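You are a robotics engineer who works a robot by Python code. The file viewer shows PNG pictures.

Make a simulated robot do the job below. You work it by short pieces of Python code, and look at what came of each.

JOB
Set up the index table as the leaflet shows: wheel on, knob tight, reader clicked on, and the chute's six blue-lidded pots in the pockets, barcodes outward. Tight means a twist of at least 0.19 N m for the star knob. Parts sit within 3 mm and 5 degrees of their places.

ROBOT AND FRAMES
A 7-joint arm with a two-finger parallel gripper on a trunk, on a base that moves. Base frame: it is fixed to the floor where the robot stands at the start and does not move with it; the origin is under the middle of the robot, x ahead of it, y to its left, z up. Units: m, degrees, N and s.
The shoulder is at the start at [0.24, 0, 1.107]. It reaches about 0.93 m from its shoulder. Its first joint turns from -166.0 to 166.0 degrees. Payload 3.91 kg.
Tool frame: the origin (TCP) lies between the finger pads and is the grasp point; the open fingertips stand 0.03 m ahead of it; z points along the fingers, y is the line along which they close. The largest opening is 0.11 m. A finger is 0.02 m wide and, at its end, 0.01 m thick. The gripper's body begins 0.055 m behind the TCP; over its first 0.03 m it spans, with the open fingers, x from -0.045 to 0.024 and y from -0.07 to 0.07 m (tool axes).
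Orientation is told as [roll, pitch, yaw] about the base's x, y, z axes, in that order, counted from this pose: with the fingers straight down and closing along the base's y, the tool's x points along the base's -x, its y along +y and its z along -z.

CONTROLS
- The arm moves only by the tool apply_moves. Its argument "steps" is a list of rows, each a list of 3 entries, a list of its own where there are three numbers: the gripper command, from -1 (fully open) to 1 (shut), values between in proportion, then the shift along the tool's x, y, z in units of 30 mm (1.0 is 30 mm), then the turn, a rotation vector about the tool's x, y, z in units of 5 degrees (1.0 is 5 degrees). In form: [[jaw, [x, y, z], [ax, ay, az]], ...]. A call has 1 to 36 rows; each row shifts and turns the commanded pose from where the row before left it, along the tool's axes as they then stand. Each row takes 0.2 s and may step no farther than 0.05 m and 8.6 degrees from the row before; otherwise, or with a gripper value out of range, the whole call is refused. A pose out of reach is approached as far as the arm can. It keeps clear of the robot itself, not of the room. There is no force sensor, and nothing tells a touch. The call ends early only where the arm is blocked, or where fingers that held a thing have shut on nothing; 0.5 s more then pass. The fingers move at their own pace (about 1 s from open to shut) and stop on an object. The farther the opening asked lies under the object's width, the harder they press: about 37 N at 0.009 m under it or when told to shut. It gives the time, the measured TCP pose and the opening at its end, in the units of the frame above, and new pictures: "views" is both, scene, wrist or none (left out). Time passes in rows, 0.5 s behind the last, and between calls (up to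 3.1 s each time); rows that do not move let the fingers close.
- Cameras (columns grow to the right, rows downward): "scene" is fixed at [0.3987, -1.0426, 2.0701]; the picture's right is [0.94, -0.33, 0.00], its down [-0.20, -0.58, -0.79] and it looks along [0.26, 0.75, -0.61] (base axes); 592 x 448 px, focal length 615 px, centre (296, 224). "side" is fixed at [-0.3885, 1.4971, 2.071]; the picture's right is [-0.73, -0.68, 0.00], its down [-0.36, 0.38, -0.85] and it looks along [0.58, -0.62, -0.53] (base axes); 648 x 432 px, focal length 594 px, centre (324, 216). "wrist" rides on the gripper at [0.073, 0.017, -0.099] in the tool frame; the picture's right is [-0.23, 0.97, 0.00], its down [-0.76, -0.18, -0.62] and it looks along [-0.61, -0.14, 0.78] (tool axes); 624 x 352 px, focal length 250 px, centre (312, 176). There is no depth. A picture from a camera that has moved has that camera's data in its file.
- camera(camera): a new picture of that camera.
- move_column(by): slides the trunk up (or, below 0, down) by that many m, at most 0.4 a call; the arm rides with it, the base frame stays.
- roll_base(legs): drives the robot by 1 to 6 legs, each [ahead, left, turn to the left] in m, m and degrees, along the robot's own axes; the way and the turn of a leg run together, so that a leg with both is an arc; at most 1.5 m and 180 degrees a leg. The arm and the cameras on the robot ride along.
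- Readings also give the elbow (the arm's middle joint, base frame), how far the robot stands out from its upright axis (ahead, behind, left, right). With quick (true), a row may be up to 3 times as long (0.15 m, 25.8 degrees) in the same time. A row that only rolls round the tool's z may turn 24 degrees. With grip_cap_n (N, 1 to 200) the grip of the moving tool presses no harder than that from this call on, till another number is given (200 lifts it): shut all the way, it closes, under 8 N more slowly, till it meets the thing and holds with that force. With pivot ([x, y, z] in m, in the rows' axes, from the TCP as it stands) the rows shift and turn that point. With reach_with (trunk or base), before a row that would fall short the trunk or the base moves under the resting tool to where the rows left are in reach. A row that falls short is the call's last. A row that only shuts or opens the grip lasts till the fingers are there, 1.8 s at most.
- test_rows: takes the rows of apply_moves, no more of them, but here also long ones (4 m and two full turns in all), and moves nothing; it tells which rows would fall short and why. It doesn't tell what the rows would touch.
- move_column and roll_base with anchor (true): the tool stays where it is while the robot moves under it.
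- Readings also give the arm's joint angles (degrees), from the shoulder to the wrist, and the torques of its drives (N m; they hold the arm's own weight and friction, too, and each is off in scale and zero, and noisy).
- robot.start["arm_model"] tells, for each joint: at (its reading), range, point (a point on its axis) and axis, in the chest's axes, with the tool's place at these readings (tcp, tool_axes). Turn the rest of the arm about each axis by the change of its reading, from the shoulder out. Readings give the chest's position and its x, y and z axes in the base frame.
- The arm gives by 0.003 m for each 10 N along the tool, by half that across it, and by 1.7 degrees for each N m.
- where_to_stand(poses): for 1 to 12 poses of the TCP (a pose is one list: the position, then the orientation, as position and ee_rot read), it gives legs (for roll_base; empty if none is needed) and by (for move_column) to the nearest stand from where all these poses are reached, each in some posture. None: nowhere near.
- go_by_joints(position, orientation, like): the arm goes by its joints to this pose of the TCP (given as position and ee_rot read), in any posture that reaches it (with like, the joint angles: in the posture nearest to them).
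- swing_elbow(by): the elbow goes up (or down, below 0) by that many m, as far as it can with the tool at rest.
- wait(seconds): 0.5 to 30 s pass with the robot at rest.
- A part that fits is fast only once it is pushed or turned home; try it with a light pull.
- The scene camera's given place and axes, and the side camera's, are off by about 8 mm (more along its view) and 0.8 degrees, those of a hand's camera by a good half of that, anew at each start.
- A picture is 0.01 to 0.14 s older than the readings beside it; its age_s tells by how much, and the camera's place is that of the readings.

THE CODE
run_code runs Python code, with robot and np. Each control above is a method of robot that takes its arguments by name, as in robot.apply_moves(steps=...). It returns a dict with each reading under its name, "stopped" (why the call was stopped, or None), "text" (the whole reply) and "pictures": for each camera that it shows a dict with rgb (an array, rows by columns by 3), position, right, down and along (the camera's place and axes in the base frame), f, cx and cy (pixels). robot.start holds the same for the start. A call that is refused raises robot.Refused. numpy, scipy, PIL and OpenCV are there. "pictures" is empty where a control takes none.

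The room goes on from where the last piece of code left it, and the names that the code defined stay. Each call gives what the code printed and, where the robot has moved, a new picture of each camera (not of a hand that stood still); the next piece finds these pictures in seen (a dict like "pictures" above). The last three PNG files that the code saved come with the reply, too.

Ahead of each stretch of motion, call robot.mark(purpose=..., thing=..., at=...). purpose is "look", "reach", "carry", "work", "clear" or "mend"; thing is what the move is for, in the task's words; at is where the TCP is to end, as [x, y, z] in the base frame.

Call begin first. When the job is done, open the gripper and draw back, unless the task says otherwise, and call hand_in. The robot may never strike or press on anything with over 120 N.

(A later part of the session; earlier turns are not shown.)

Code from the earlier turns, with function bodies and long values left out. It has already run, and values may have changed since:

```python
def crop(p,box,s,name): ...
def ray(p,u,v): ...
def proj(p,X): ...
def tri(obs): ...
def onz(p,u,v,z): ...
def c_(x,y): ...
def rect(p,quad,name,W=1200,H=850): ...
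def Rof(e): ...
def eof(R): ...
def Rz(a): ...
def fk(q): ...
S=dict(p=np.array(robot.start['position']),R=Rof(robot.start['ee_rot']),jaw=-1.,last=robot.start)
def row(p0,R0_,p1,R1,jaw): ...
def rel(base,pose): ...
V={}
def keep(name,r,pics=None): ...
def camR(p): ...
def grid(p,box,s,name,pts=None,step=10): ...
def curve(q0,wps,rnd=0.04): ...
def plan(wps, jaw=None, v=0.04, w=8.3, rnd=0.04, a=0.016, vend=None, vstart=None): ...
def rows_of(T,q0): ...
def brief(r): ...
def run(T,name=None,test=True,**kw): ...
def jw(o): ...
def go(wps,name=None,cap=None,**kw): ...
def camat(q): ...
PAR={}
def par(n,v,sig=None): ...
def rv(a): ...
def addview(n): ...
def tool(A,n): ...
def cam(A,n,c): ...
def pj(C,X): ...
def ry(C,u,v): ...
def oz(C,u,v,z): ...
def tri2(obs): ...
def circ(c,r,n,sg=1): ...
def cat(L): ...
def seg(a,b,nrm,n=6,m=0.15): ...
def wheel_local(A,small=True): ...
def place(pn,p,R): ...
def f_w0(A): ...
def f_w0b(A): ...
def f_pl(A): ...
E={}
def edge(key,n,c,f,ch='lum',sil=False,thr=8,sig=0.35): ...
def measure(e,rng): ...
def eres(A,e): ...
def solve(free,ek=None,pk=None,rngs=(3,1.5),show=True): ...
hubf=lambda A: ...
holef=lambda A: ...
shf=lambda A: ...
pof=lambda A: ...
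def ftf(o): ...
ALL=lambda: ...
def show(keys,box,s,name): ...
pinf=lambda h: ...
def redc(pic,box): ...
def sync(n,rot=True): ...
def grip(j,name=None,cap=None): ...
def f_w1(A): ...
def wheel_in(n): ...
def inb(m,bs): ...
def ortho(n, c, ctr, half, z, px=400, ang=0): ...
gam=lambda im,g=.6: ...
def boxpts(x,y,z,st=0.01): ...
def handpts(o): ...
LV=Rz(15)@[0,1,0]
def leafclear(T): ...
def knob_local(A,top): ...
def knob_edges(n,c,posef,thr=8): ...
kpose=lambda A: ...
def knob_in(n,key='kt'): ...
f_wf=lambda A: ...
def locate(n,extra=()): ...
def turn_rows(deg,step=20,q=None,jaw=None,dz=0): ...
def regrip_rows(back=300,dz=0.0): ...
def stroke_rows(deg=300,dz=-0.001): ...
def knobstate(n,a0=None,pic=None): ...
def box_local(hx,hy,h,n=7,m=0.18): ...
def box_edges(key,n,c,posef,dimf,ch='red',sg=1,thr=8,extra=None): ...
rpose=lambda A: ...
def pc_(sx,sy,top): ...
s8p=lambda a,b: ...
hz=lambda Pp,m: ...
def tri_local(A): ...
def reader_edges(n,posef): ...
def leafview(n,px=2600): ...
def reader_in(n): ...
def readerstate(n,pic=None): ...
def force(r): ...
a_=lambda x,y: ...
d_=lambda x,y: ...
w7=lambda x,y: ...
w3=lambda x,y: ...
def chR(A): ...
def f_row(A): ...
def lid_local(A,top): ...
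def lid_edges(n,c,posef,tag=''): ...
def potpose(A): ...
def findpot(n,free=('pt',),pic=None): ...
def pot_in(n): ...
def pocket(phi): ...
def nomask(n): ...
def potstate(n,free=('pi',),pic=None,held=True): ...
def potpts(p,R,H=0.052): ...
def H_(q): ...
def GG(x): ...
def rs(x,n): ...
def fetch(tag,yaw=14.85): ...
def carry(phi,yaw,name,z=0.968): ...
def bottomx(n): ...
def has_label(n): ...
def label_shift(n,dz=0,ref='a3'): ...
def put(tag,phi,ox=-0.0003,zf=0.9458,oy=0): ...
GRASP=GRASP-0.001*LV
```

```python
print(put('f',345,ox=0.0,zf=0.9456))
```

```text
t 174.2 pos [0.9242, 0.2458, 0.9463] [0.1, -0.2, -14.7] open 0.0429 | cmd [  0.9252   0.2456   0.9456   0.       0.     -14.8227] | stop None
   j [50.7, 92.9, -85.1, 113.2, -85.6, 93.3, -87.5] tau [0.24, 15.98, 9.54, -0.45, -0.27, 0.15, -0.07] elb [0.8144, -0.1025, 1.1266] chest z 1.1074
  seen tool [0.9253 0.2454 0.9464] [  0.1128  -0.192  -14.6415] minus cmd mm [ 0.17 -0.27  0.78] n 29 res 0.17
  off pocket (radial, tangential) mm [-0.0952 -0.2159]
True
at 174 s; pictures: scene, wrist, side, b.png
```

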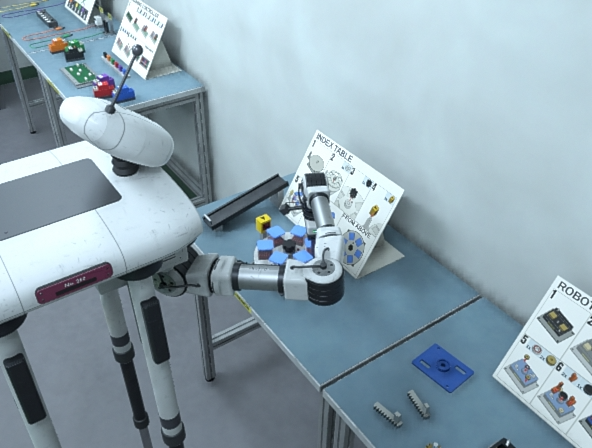

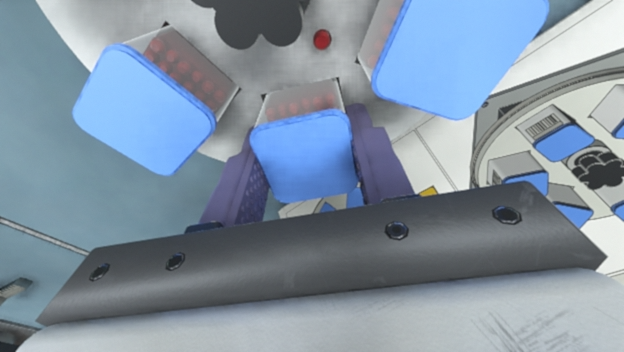

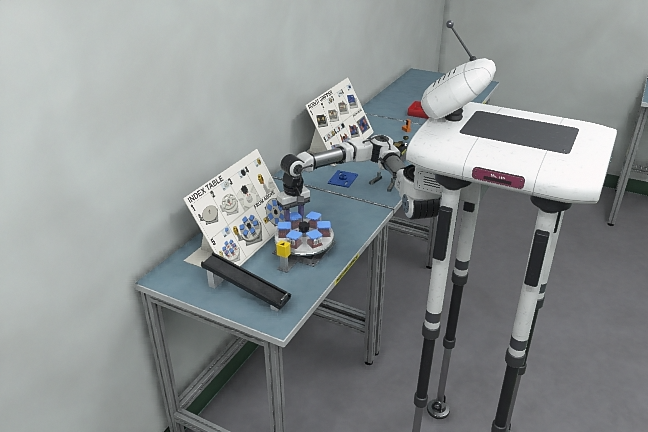

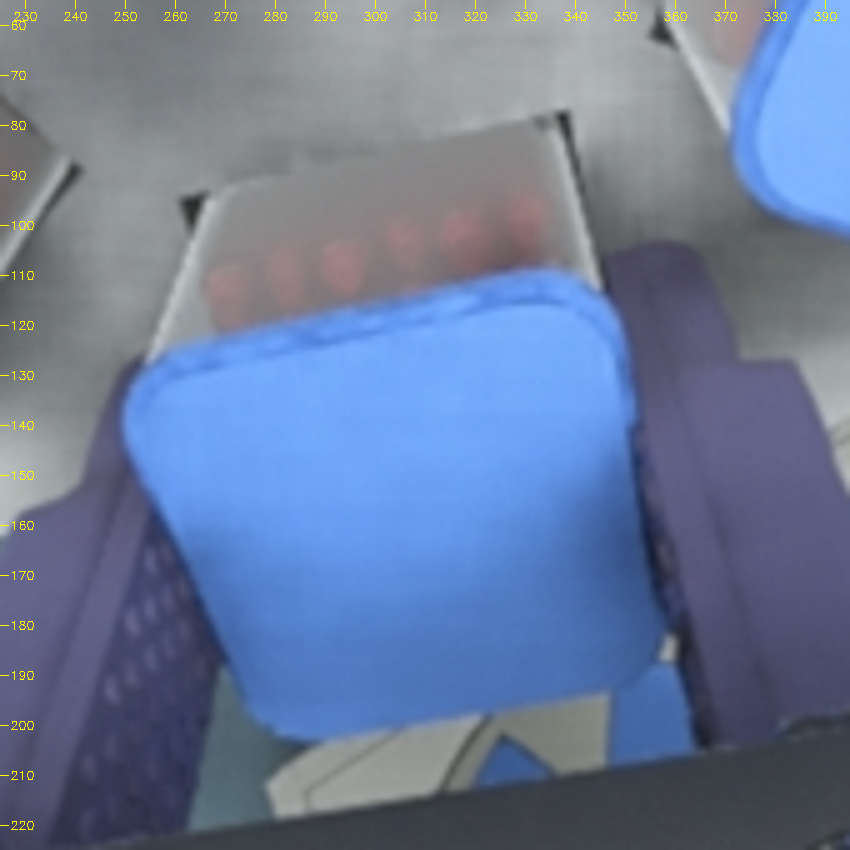

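```python
q=S['q'].copy();end=[0.80,0.28,1.15]
robot.mark(purpose='clear',thing='blue-lidded pot',at=end)
grip(jw(0.058))
go([[q[0],q[1],1.04,0,0,q[5],jw(0.058)],[*end,0,0,q[5],-1]],'z',rnd=0.04,v=0.04,a=0.014)
locate('z')
for phi in (45,105,165,225,285,345):
    c,a=pocket(phi);par('fp',np.zeros(4),np.array([.004,.004,.004,5]))
    pf=lambda A:(np.r_[c[:2],0.947]+Rz(a)@A['fp'][:3],Rz(a+A['fp'][3]))
    ks=lid_edges('z','wrist',pf)+lid_edges('z','side',pf);solve(['fp'],ek=ks,pk=[],rngs=(3,1.5),show=False)
    print(phi,np.round(PAR['fp']*[1000,1000,1000,1],1),[int(E[k]['ok'].sum()) for k in ks])
par('rf',[0.8216,0.399,0.9525,-75],np.array([.004,.004,.004,5]));rf=lambda A:(A['rf'][:3],Rz(A['rf'][3]))
ks=[box_edges('rf'+n+c,n,c,rf,lambda A:A['rg'],extra=hz) for n,c in (('z','wrist'),('d3','wrist'),('b3','wrist'),('z','side'))]
solve(['rf'],ek=ks,pk=[],rngs=(3,1.5));print(Rz(-15)@(PAR['rf'][:3]-PAR['wf'][:3]))
crop(V['z']['wrist'],(120,0,520,220),3.6,'a.png');crop(V['z']['side'],(255,195,355,285),10,'b.png')
```

```text
t 175.0 pos [0.9247, 0.246, 0.9459] [0.1, -0.2, -14.7] open 0.058 | cmd [  0.9252   0.2456   0.9456   0.       0.     -14.8227] | stop None
   j [50.8, 92.8, -85.2, 113.3, -85.7, 93.2, -87.5] tau [-0.07, 17.28, 10.51, -0.77, -0.27, 0.36, -0.04] elb [0.8164, -0.0999, 1.1301] chest z 1.1073
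t 177.4 pos [0.7992, 0.2813, 1.1493] [0.3, -0.4, -14.6] open 0.1102 | cmd [  0.8      0.28     1.15     0.       0.     -14.8227] | stop None
   j [47.5, 111.6, -61.4, 117.5, -57.3, 102.9, -70.9] tau [0.13, 13.59, 8.34, -4.72, -0.23, 0.3, -0.02] elb [0.7948, -0.0673, 1.2577] chest z 1.1077
  seen tool [0.7995 0.2806 1.1503] [  0.1392  -0.3597 -14.5656] minus cmd mm [-0.52  0.58  0.26] n 122 res 0.27
45 [-0.  -1.1 -0.1 -0.8] [30, 26, 26, 28]
105 [-0.4  0.1  0.6  0.2] [39, 17, 28, 28]
165 [-0.3 -0.4  1.1  0.3] [40, 16, 28, 28]
225 [-0.7  0.3  0.  -0. ] [39, 17, 28, 28]
285 [ 0.7  0.5 -0.5 -0.5] [29, 27, 28, 28]
345 [ 0.9 -0.3  0.6 -0.4] [38, 18, 28, 28]
rf [  0.8217   0.3984   0.9519 -74.8128] +- [0.0001 0.0001 0.0001 0.2282]
{'rfzwrist': (12, 0.35), 'rfd3wrist': (21, 0.32), 'rfb3wrist': (24, 0.25), 'rfzside': (27, 0.14)}
{}
[0.     0.1397 0.0441]
at 177 s; pictures: scene, wrist, side, a.png, b.png
```

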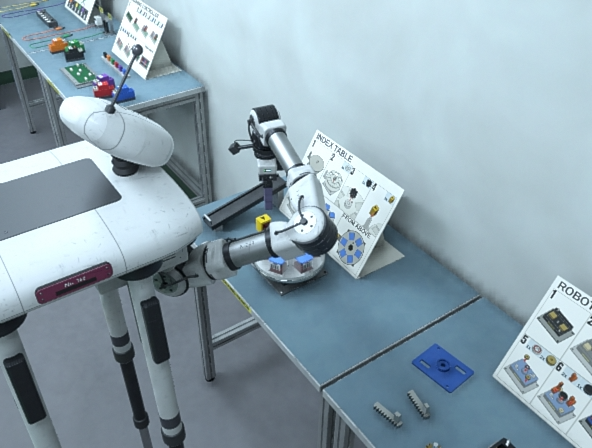

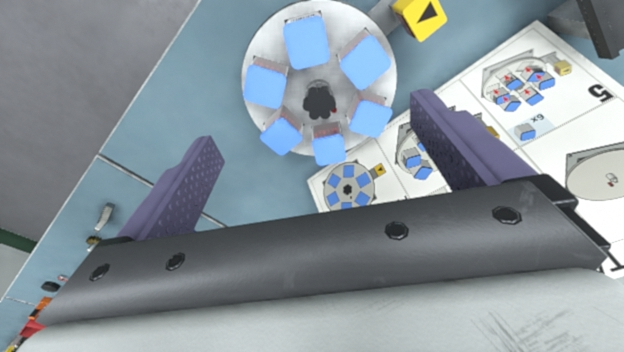

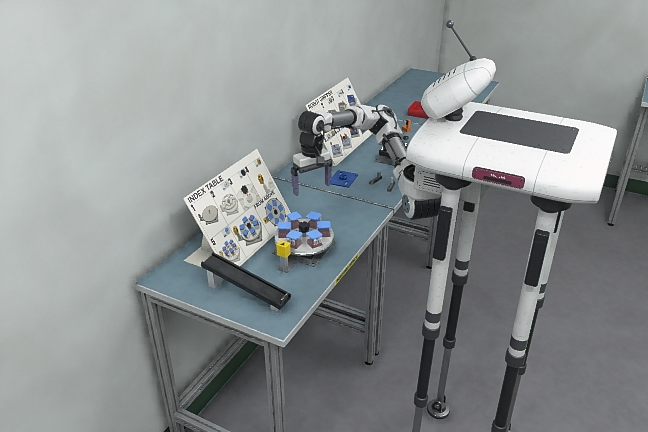

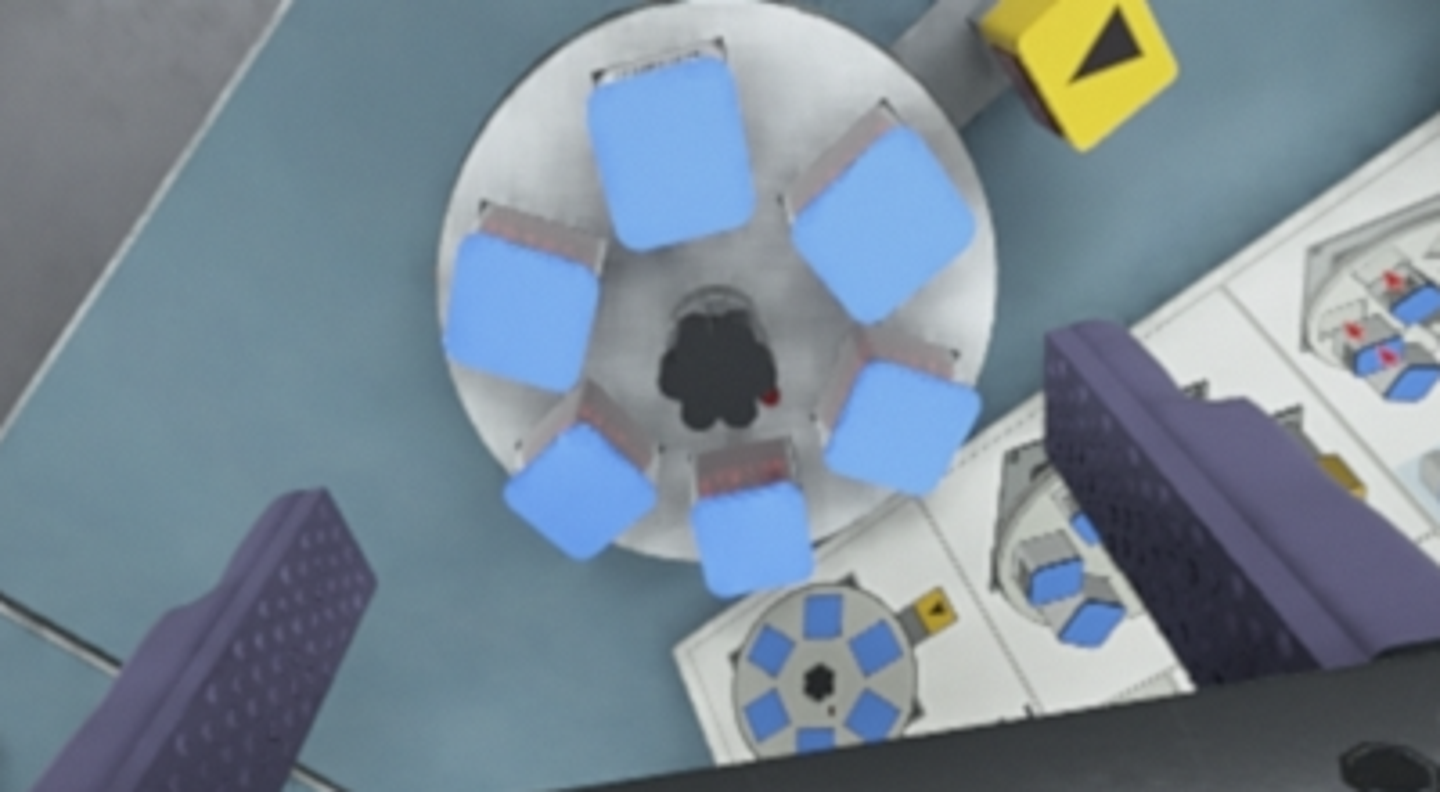

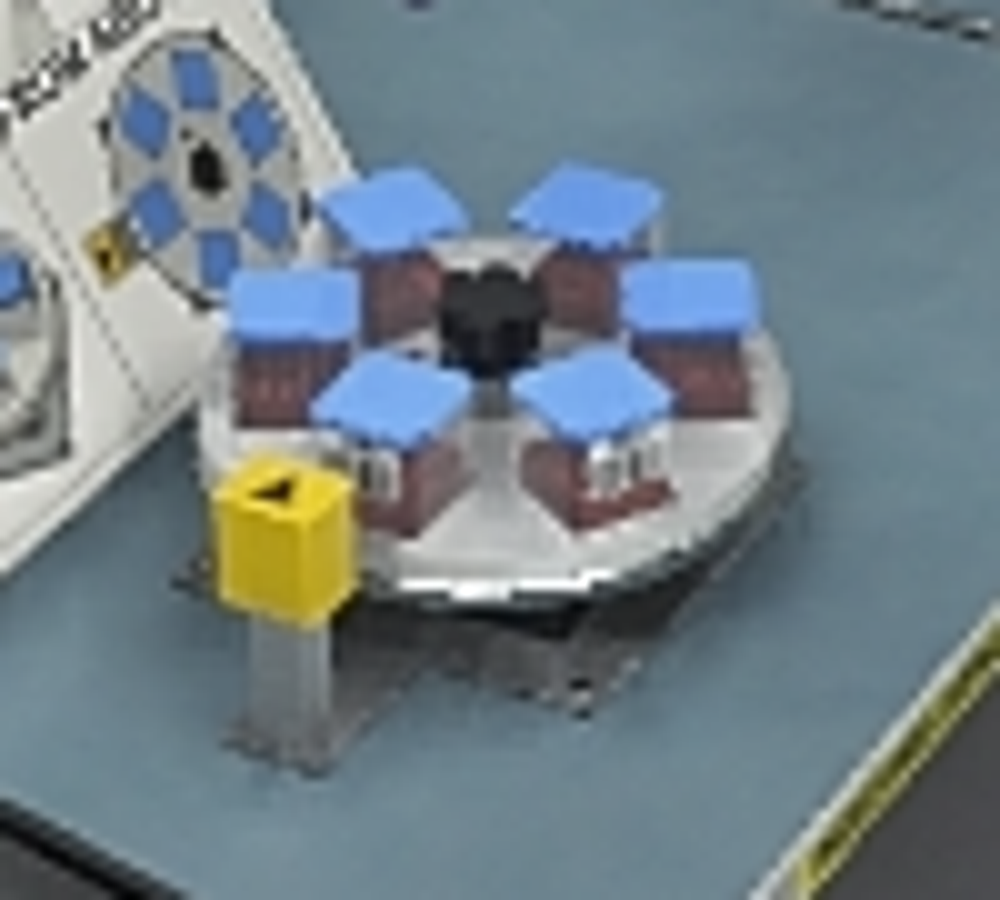

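Request:
hand_in()

```text
Handed in.
```

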